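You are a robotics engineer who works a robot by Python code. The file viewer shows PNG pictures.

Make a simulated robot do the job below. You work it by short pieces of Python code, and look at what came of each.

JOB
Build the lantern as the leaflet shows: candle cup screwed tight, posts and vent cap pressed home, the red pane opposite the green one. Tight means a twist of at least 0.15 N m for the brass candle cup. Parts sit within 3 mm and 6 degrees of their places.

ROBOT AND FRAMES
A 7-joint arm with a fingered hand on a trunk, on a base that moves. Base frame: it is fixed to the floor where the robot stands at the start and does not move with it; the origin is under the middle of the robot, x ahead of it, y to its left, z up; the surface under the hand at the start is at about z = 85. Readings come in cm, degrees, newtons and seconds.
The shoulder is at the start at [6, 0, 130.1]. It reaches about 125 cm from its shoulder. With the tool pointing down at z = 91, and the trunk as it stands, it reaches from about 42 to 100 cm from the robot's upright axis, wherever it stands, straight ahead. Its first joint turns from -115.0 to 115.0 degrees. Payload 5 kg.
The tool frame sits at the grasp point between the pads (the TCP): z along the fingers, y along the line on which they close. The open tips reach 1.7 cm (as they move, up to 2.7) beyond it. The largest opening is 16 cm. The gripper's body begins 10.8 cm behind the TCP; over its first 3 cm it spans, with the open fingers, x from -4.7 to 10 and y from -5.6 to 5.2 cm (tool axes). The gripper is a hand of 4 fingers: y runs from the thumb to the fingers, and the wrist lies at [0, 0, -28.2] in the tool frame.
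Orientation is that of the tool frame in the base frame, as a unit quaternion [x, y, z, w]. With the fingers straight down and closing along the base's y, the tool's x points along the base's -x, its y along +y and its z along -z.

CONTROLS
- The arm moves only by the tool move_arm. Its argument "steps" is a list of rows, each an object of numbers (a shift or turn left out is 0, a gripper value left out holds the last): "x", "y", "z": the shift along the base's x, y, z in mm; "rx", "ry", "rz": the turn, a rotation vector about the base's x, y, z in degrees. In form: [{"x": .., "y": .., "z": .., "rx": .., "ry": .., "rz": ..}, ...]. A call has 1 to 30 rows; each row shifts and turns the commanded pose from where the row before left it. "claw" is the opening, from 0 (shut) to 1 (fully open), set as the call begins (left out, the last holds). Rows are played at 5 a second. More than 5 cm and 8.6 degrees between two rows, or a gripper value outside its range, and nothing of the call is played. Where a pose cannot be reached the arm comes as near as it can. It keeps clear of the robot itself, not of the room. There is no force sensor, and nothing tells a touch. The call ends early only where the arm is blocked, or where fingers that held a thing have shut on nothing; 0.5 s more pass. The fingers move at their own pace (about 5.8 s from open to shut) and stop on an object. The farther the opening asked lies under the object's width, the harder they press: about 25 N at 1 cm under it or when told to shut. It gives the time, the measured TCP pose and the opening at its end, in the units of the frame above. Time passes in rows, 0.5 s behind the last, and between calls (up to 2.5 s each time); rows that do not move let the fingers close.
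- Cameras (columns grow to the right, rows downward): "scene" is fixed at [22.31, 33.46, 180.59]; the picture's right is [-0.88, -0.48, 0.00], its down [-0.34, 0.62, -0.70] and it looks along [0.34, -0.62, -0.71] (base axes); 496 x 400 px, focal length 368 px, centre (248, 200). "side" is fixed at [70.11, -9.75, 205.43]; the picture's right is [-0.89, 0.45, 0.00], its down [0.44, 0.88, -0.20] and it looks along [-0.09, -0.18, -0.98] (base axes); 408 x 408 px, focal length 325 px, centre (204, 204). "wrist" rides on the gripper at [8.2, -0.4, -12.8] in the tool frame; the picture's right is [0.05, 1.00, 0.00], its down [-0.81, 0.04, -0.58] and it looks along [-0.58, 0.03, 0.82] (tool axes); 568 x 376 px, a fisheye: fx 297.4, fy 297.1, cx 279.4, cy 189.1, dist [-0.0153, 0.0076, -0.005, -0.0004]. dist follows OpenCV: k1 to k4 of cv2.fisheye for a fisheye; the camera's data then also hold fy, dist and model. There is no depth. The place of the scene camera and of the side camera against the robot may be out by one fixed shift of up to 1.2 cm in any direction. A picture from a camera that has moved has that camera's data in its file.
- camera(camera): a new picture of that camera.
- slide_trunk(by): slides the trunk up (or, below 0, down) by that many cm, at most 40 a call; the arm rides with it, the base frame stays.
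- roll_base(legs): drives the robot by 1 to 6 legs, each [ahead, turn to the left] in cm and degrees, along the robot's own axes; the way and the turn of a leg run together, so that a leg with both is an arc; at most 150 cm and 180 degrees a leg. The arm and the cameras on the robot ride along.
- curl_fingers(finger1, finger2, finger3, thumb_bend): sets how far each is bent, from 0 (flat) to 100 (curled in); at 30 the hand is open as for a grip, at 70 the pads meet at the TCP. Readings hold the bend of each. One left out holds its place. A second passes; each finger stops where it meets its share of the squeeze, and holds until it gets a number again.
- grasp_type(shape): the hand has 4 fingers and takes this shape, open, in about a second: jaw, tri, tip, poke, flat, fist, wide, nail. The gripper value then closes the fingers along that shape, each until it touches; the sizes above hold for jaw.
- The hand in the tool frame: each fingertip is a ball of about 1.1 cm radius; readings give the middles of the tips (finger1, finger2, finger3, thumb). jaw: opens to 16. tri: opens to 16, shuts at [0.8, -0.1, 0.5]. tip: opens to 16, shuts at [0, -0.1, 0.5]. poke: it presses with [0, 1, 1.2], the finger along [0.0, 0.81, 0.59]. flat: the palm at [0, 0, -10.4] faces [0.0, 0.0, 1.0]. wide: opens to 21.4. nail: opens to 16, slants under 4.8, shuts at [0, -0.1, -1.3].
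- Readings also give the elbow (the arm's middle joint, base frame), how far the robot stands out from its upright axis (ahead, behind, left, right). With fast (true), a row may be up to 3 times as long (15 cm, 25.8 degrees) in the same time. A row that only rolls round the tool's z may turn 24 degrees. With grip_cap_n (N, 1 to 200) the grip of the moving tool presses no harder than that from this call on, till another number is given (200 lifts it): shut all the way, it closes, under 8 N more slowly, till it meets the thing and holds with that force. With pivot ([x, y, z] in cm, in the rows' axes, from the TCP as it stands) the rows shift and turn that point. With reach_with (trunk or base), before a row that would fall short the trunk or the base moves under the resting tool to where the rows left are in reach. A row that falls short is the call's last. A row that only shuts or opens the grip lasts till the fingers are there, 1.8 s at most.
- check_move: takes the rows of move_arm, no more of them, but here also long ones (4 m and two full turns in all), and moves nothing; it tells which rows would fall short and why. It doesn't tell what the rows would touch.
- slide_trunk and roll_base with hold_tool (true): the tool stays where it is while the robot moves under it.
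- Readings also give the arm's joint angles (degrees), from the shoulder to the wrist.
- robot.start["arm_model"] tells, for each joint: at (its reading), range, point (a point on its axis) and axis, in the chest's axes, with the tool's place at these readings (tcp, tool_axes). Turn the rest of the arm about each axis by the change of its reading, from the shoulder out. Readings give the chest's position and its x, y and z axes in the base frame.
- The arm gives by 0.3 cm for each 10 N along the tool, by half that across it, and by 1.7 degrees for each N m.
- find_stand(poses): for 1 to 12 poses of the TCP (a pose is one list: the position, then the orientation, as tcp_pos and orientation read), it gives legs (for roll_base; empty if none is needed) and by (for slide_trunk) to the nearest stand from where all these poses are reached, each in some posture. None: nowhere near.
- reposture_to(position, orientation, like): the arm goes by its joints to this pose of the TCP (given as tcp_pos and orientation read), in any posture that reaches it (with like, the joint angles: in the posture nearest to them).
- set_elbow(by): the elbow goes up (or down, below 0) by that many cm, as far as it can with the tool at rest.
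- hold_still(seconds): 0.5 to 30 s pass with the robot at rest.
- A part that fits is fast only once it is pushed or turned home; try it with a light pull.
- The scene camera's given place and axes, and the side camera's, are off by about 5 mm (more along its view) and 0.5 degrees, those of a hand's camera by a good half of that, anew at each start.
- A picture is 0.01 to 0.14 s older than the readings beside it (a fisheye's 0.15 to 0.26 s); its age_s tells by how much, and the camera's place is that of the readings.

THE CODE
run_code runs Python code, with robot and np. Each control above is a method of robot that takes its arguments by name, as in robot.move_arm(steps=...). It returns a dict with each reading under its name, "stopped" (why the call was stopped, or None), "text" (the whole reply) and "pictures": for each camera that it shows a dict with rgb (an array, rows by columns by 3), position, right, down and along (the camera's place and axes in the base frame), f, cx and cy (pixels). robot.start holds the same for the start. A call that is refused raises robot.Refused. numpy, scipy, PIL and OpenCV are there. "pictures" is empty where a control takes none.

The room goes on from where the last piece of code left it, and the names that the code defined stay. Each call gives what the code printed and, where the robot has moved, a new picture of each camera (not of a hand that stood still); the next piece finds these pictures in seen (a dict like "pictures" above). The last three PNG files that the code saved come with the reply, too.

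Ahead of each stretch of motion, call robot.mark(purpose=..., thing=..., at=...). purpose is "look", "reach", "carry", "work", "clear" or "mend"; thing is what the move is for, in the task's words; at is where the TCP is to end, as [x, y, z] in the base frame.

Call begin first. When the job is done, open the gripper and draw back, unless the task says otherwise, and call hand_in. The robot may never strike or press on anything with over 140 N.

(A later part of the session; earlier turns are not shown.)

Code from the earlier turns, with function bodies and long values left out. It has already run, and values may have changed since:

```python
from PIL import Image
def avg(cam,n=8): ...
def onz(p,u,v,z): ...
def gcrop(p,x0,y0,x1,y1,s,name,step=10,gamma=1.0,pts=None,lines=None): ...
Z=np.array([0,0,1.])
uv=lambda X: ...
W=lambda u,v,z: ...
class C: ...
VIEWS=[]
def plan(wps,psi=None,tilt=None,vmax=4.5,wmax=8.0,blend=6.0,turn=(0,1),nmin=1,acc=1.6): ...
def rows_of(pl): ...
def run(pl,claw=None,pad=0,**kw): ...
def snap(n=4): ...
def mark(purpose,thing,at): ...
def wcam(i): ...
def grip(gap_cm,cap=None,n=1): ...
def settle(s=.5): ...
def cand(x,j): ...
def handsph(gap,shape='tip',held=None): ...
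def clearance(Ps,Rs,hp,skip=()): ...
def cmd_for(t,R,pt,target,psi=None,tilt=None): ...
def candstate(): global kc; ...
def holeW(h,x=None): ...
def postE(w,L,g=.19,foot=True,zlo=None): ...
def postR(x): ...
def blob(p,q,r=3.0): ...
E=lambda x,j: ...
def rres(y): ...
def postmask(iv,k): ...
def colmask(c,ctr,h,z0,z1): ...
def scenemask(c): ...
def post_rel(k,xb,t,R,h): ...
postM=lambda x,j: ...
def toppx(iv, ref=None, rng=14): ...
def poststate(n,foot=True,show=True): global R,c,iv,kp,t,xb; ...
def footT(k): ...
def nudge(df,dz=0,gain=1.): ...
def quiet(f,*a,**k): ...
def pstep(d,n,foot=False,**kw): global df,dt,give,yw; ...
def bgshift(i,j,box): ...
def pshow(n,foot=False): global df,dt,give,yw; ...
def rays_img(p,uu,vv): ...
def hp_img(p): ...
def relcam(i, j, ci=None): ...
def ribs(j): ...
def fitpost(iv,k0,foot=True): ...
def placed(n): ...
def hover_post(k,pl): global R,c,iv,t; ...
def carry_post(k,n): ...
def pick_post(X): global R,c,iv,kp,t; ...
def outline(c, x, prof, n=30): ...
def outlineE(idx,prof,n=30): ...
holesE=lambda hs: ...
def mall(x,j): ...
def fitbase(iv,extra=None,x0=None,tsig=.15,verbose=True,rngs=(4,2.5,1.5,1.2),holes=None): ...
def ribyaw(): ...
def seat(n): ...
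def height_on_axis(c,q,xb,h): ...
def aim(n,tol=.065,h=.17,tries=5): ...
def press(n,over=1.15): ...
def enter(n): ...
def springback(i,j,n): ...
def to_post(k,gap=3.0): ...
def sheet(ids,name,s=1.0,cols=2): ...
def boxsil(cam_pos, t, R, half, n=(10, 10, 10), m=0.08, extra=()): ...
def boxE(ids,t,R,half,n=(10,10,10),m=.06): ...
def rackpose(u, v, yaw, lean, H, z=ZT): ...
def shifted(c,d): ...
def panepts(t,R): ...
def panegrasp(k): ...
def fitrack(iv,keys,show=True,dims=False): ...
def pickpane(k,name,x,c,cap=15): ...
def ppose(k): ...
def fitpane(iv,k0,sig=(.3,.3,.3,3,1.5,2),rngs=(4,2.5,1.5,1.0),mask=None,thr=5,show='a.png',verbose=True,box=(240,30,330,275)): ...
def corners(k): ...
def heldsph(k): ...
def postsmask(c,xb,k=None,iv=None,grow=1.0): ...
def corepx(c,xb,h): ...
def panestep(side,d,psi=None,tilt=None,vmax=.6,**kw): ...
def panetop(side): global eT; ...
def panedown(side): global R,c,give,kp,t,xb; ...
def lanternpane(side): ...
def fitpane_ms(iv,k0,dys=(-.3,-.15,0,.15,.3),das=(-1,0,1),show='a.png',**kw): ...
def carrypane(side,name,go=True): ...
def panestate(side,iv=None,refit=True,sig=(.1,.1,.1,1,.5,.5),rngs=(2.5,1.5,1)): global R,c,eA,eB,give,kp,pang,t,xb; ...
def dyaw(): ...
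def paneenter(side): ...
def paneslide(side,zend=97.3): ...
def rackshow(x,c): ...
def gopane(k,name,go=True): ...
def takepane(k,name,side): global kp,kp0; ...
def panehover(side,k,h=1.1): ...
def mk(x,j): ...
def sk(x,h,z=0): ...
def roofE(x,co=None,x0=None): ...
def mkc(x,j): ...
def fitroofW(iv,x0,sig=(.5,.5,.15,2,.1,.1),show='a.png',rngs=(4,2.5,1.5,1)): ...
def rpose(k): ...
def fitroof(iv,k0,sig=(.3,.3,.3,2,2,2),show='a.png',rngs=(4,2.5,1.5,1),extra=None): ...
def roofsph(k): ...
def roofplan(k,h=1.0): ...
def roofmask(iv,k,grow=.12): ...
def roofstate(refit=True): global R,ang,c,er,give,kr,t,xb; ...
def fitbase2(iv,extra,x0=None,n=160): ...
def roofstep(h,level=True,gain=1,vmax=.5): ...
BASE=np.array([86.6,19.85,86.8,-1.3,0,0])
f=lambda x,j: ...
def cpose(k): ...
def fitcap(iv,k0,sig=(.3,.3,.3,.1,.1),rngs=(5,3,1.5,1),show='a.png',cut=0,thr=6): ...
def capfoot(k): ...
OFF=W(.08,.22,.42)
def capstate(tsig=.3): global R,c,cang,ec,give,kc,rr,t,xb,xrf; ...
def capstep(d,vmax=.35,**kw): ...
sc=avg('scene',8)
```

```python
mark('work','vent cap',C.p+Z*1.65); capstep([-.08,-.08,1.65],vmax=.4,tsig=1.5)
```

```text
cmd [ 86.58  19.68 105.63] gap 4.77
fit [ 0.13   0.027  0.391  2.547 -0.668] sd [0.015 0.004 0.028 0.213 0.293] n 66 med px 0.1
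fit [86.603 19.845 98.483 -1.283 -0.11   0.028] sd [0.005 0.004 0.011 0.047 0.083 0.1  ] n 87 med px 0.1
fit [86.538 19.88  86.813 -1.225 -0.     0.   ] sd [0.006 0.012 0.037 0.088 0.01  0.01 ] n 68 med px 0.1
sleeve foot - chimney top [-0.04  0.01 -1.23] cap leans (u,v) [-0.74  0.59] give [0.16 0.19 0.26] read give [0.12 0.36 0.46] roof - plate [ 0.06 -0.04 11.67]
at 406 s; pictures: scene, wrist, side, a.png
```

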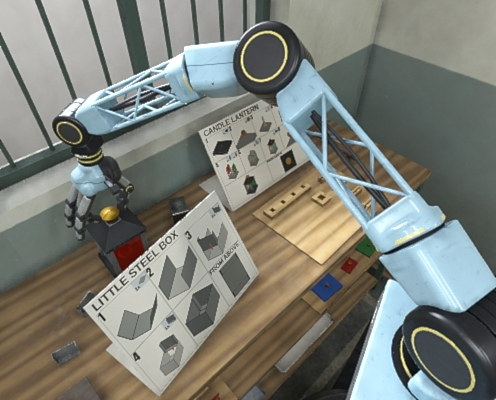

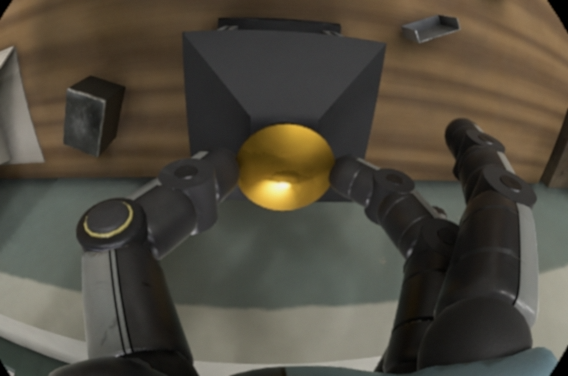

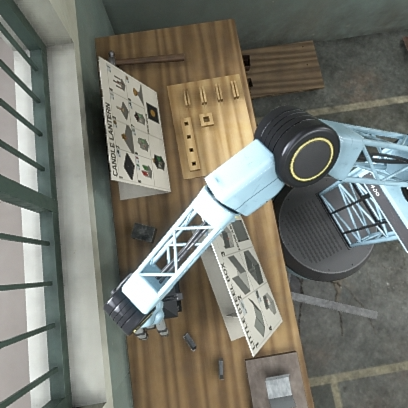

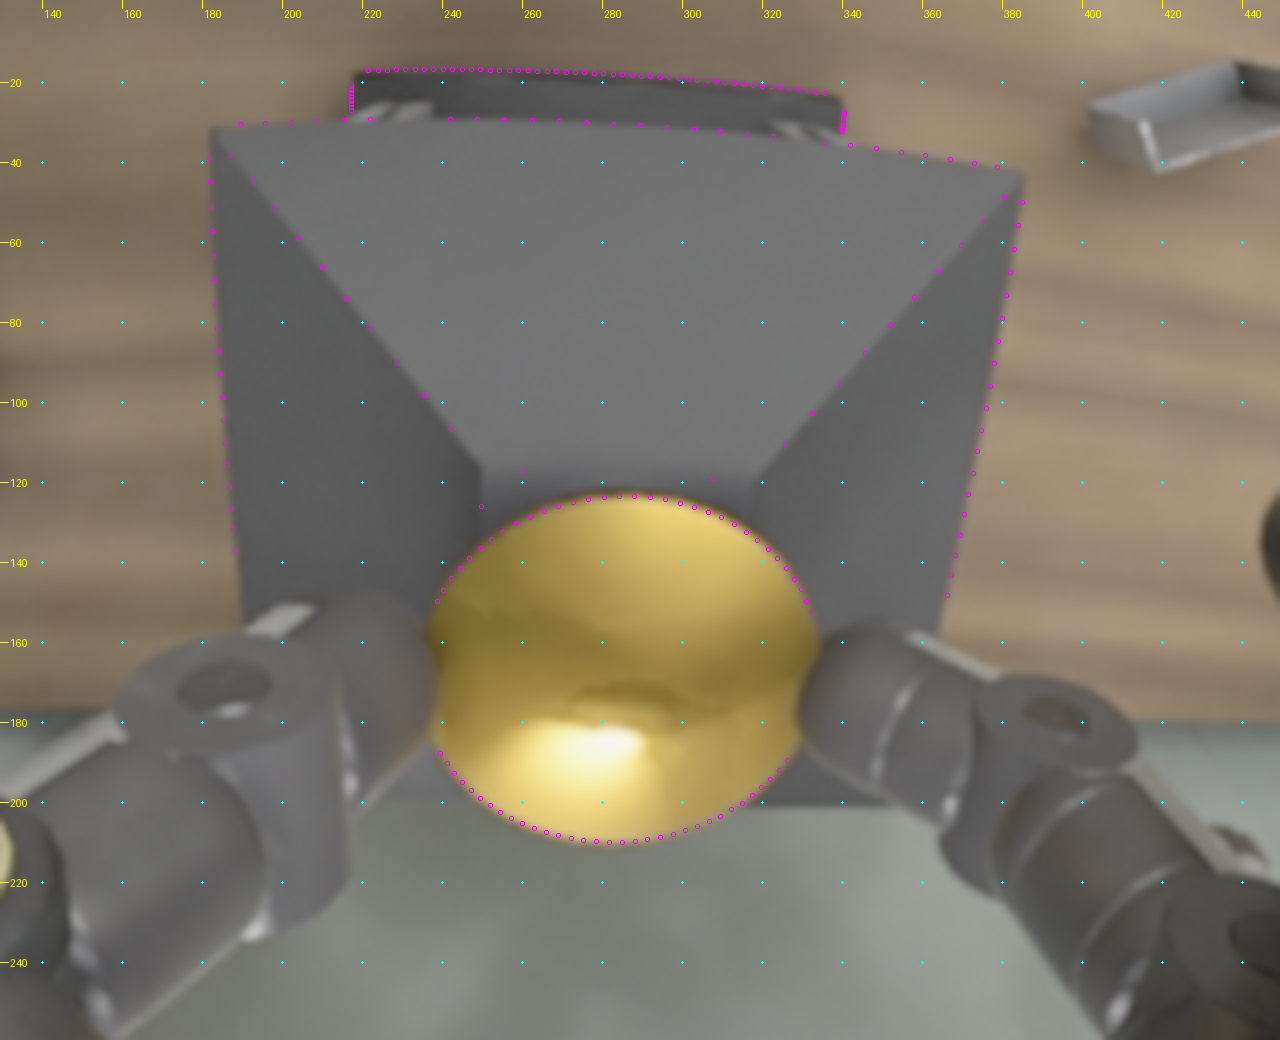

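```python
mark('work','vent cap',C.p-Z*.42); capstep([-.03,.03,-.42],vmax=.2,tsig=1.5)
assert rr[2]<11.5
mark('clear','vent cap',C.p+Z*12); quiet(grip,7.2); settle(); snap(6); capstate(tsig=1.5)
```

```text
cmd [ 86.55  19.71 105.21] gap 4.77
fit [ 0.112  0.028  0.368  2.445 -0.7  ] sd [0.015 0.004 0.028 0.211 0.293] n 66 med px 0.1
fit [86.526 19.923 98.124 -1.284  0.085  0.027] sd [0.005 0.004 0.011 0.044 0.082 0.101] n 87 med px 0.09
fit [86.578 19.864 86.71  -1.274  0.    -0.   ] sd [0.006 0.012 0.038 0.084 0.01  0.01 ] n 66 med px 0.11
sleeve foot - chimney top [-0.03 -0.01 -1.24] cap leans (u,v) [-0.89  0.41] give [0.18 0.11 0.64] read give [0.07 0.29 0.45] roof - plate [-0.05  0.06 11.41]
view 160 cam in tool [  8.13  -0.45 -12.78] [-0.5763  0.0272  0.8168]
fit [ 0.096 -0.007  0.232  2.346 -0.835] sd [0.015 0.004 0.028 0.217 0.293] n 66 med px 0.1
fit [86.544 20.06  98.209 -1.216  0.113  0.014] sd [0.005 0.004 0.012 0.045 0.089 0.102] n 85 med px 0.09
fit [86.58  20.027 86.782 -1.16   0.    -0.   ] sd [0.006 0.012 0.036 0.085 0.01  0.01 ] n 66 med px 0.1
sleeve foot - chimney top [-0.03 -0.02 -1.24] cap leans (u,v) [-0.94  0.31] give [0.17 0.14 0.51] read give [0.01 0.36 0.51] roof - plate [-0.04  0.03 11.43]
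at 410 s; pictures: scene, wrist, side, a.png
```

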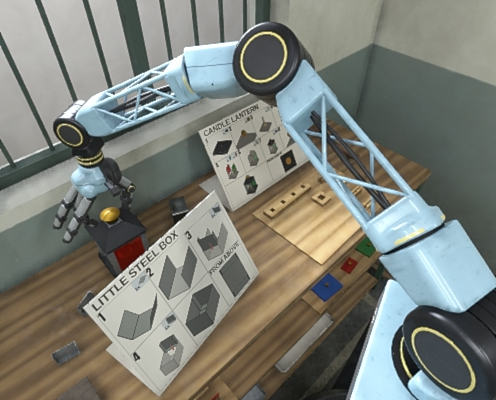

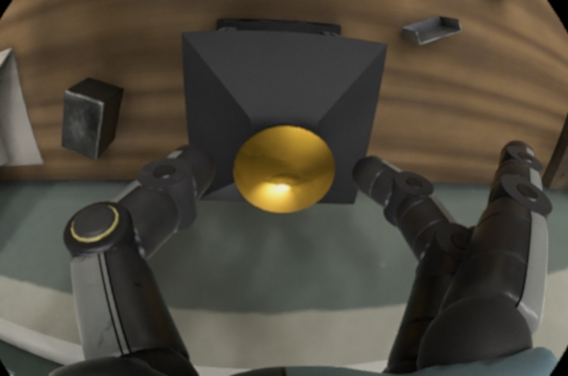

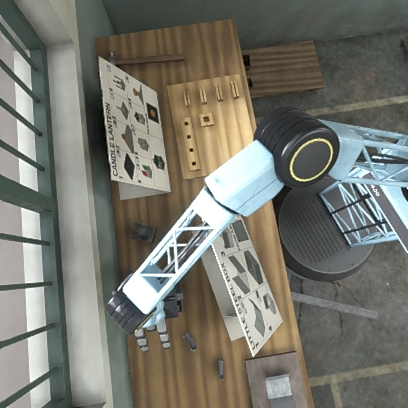

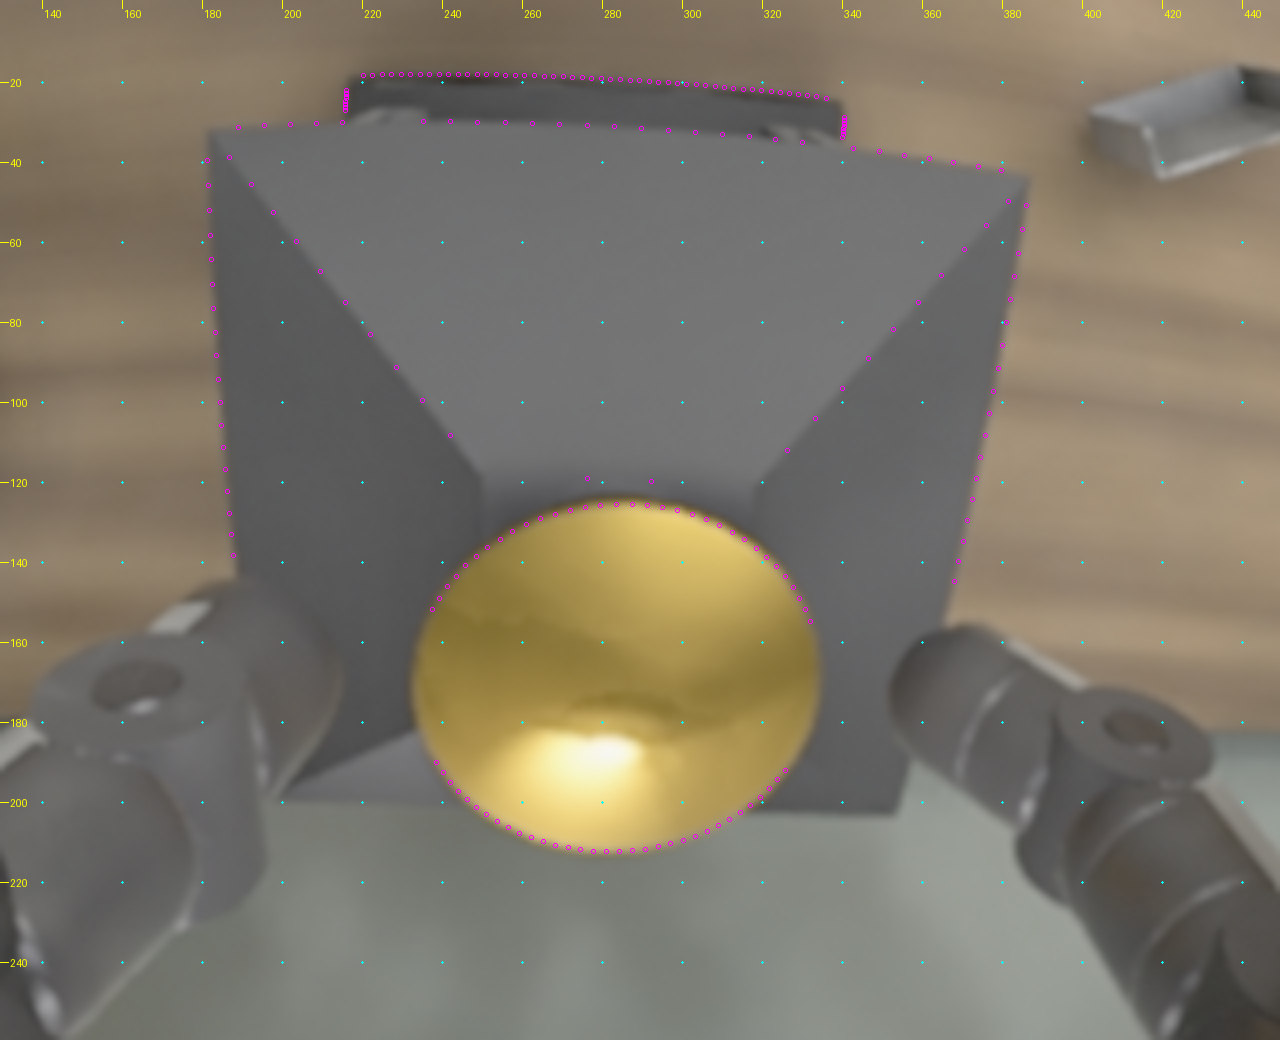

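```python
g=W(76,17,124); pl=plan([C.p+Z*7,g],blend=4,acc=1.2)
cl=clearance(pl['Ps']+OFF,pl['Rs'],handsph(10,'tip')); print({a:b for a,b in cl.items() if b<10}); tx=robot.check_move(steps=rows_of(pl))['text']; assert tx.startswith('every row') and min(cl.values())>2
mark('clear','lantern',g); run(pl,claw=11/16); settle(); snap(6)
sc=avg('scene',8); gcrop(sc,60,180,180,300,9,'a.png',step=200,gamma=.65); gcrop(wcam(len(VIEWS)-1),200,50,380,230,6,'b.png',step=400,gamma=.6)
s0=robot.start['pictures']; sd_=avg('side',4)
S=Image.new('RGB',(496+408,816))
for i,(a,b) in enumerate(((s0['scene']['rgb'],s0['side']['rgb']),(sc['rgb'],sd_['rgb']))):
    S.paste(Image.fromarray(np.asarray(a,np.uint8)),(0,408*i)); S.paste(Image.fromarray(np.asarray(b,np.uint8)),(496,408*i))
S.resize((1446,1306),Image.BICUBIC).save('c.png')
```

```text
{'wall': 9.3, 'cupb': 9.9, 'L0': 6.3, 'L1': 6.2, 'L2': 6.6, 'L3': 6.6, 'Pfar': 7.2, 'Pnear': 7.2, 'Pleft': 6.0, 'Pright': 5.6, 'Lroof': 3.5}
t 411.9 stop None | tcp uv [ 76.04  16.97 124.48] cmd [ 76.  17. 124.] err [ 0.04 -0.03  0.48] roterr(uvz) [0.21 0.09 0.3 ] psi -19.3 gap 10.79 q [40.9, 41.9, 55.1, 87.9, -34.4, 68.1, -51.1]
view 161 cam in tool [  8.11  -0.47 -12.9 ] [-0.5776  0.0315  0.8157]
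at 412 s; pictures: scene, wrist, side, a.png, b.png, c.png
```

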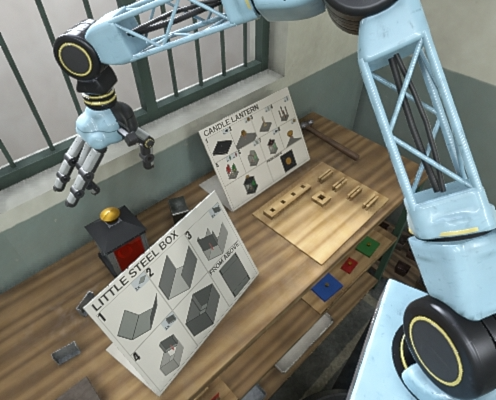

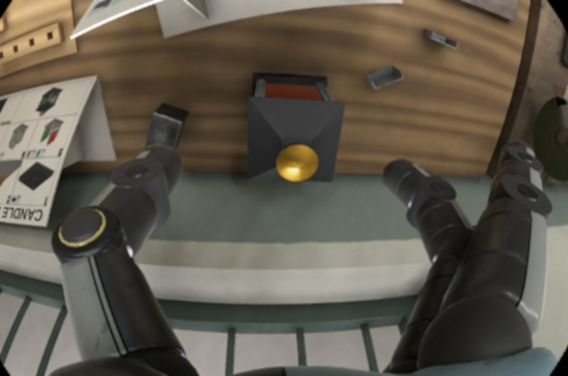

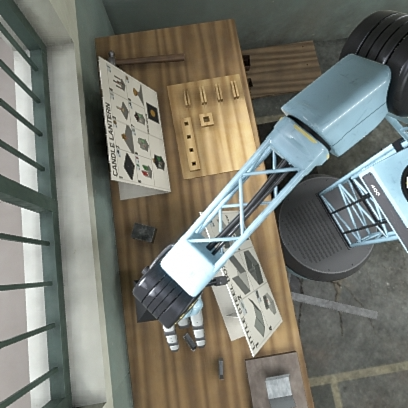

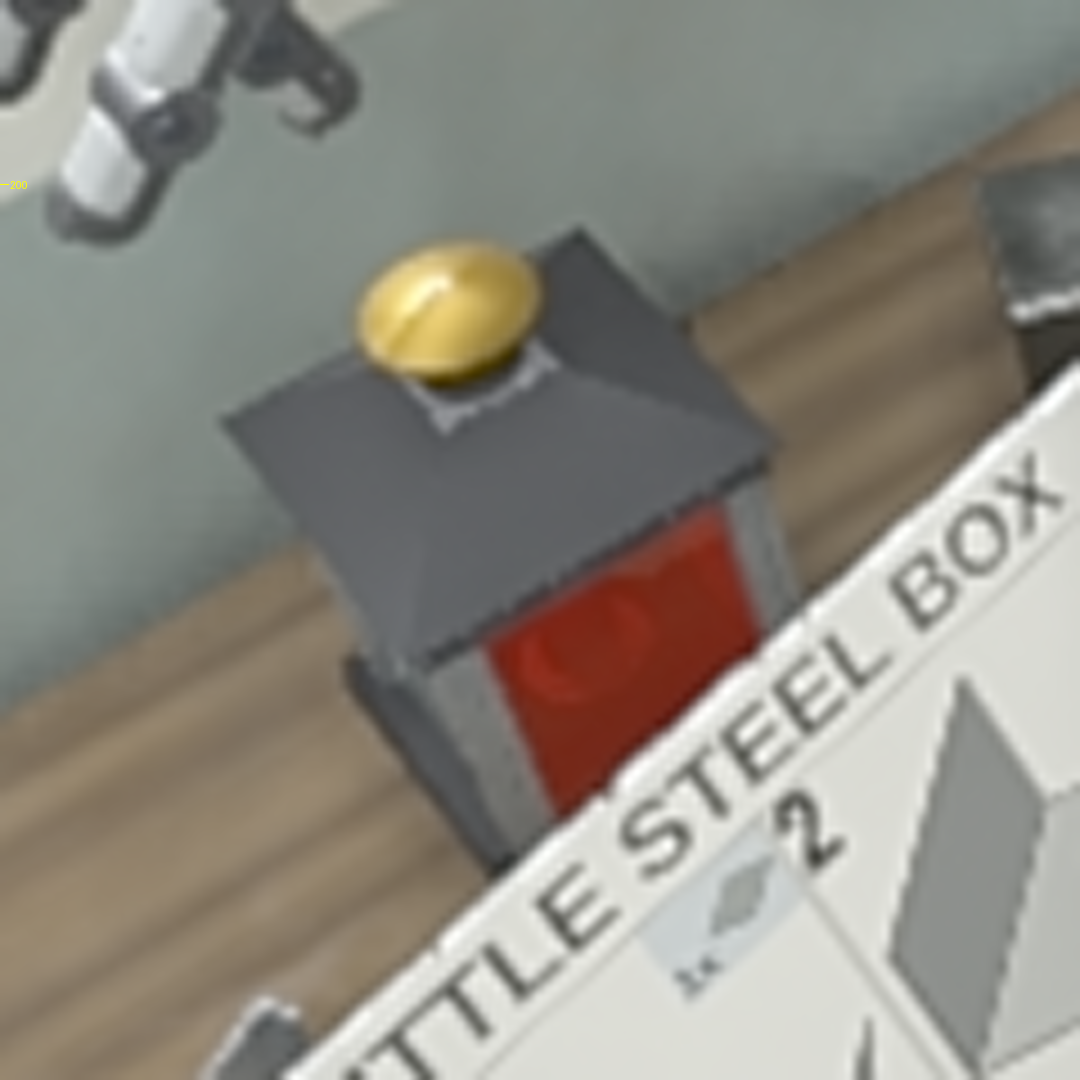

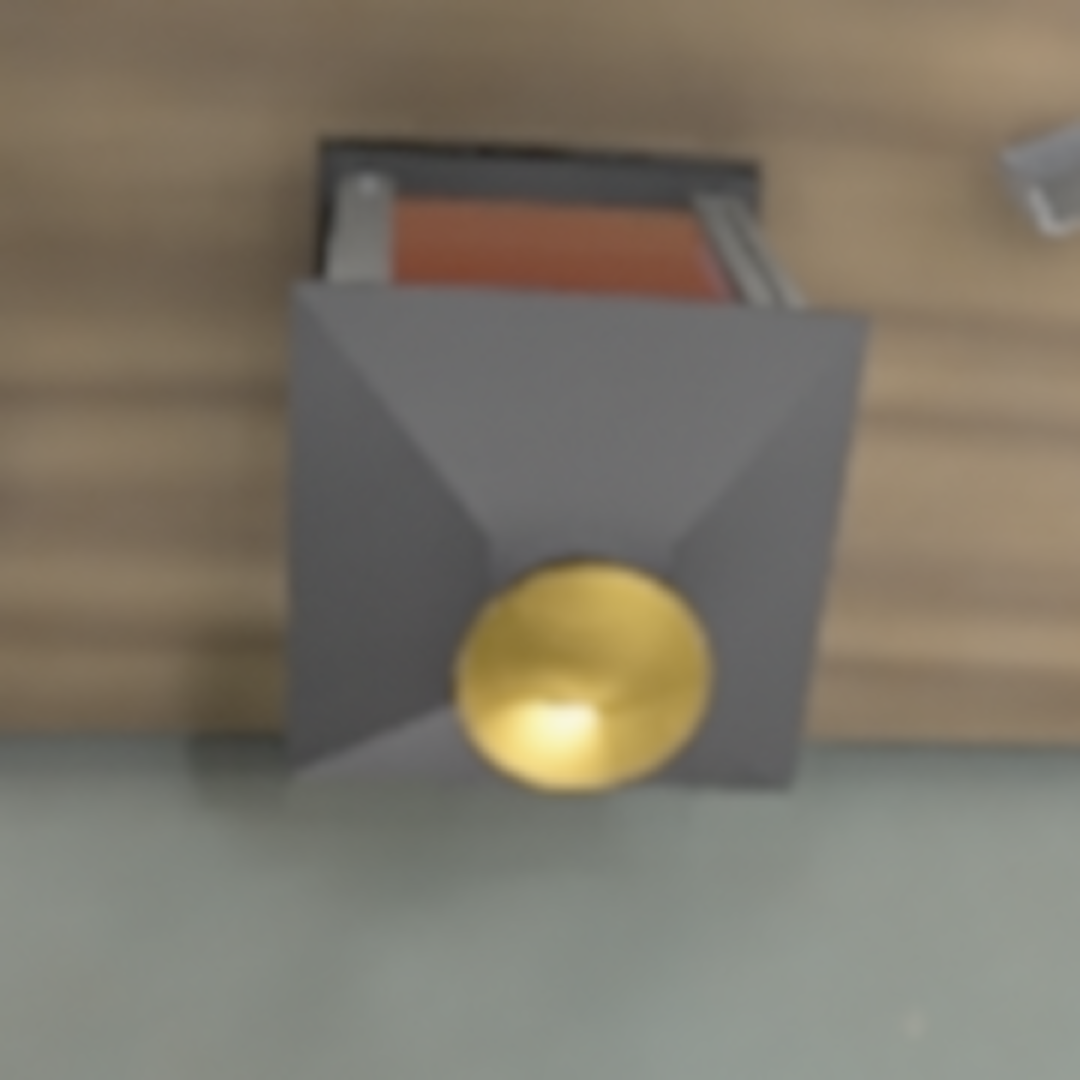

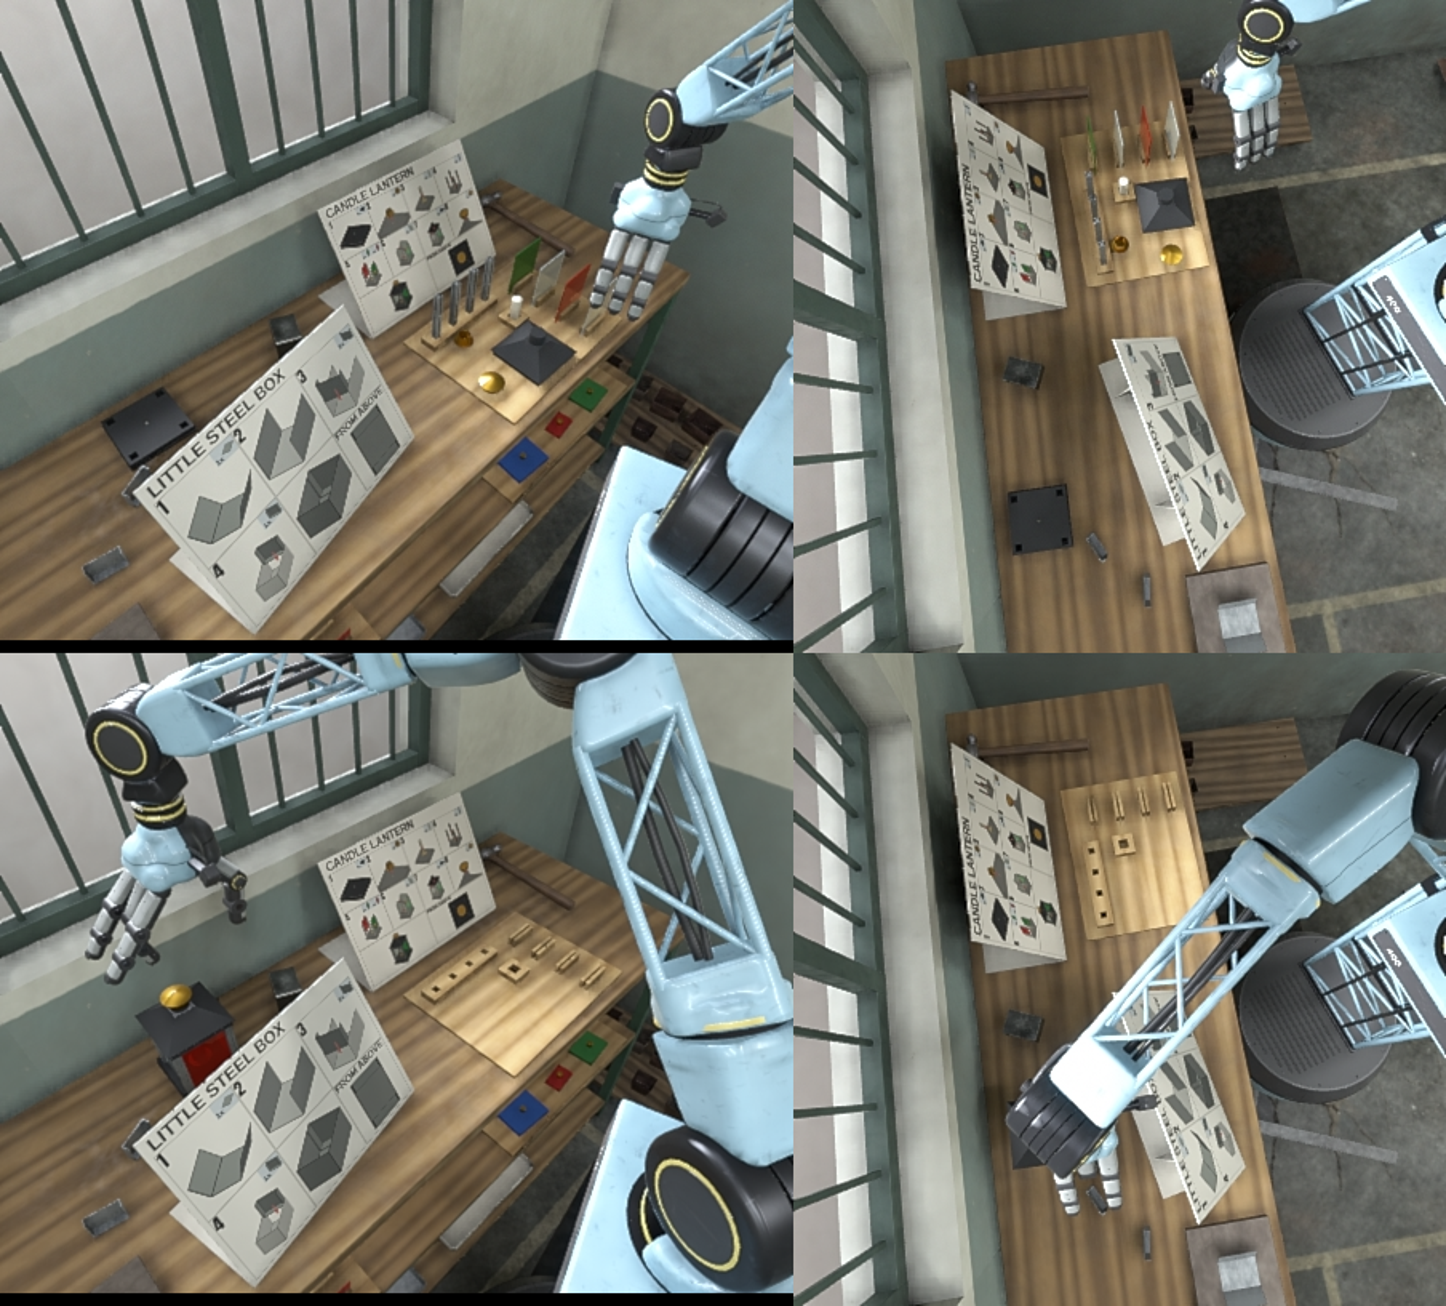

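```python
p=s0['side']; a=onz(p,153.3,324.2,86.85); print(uv(a), BASE[:2], np.linalg.norm(uv(a)[:2]-BASE[:2]).round(1), np.linalg.norm(onz(p,160.5,295.5,86.85)-a).round(1))
```

```text
[89.85 27.96 86.85] [86.6  19.85] 8.7 9.9
at 412 s; pictures: none, as the robot has not moved
```

Request:
hand_in()

```text
Handed in.
```

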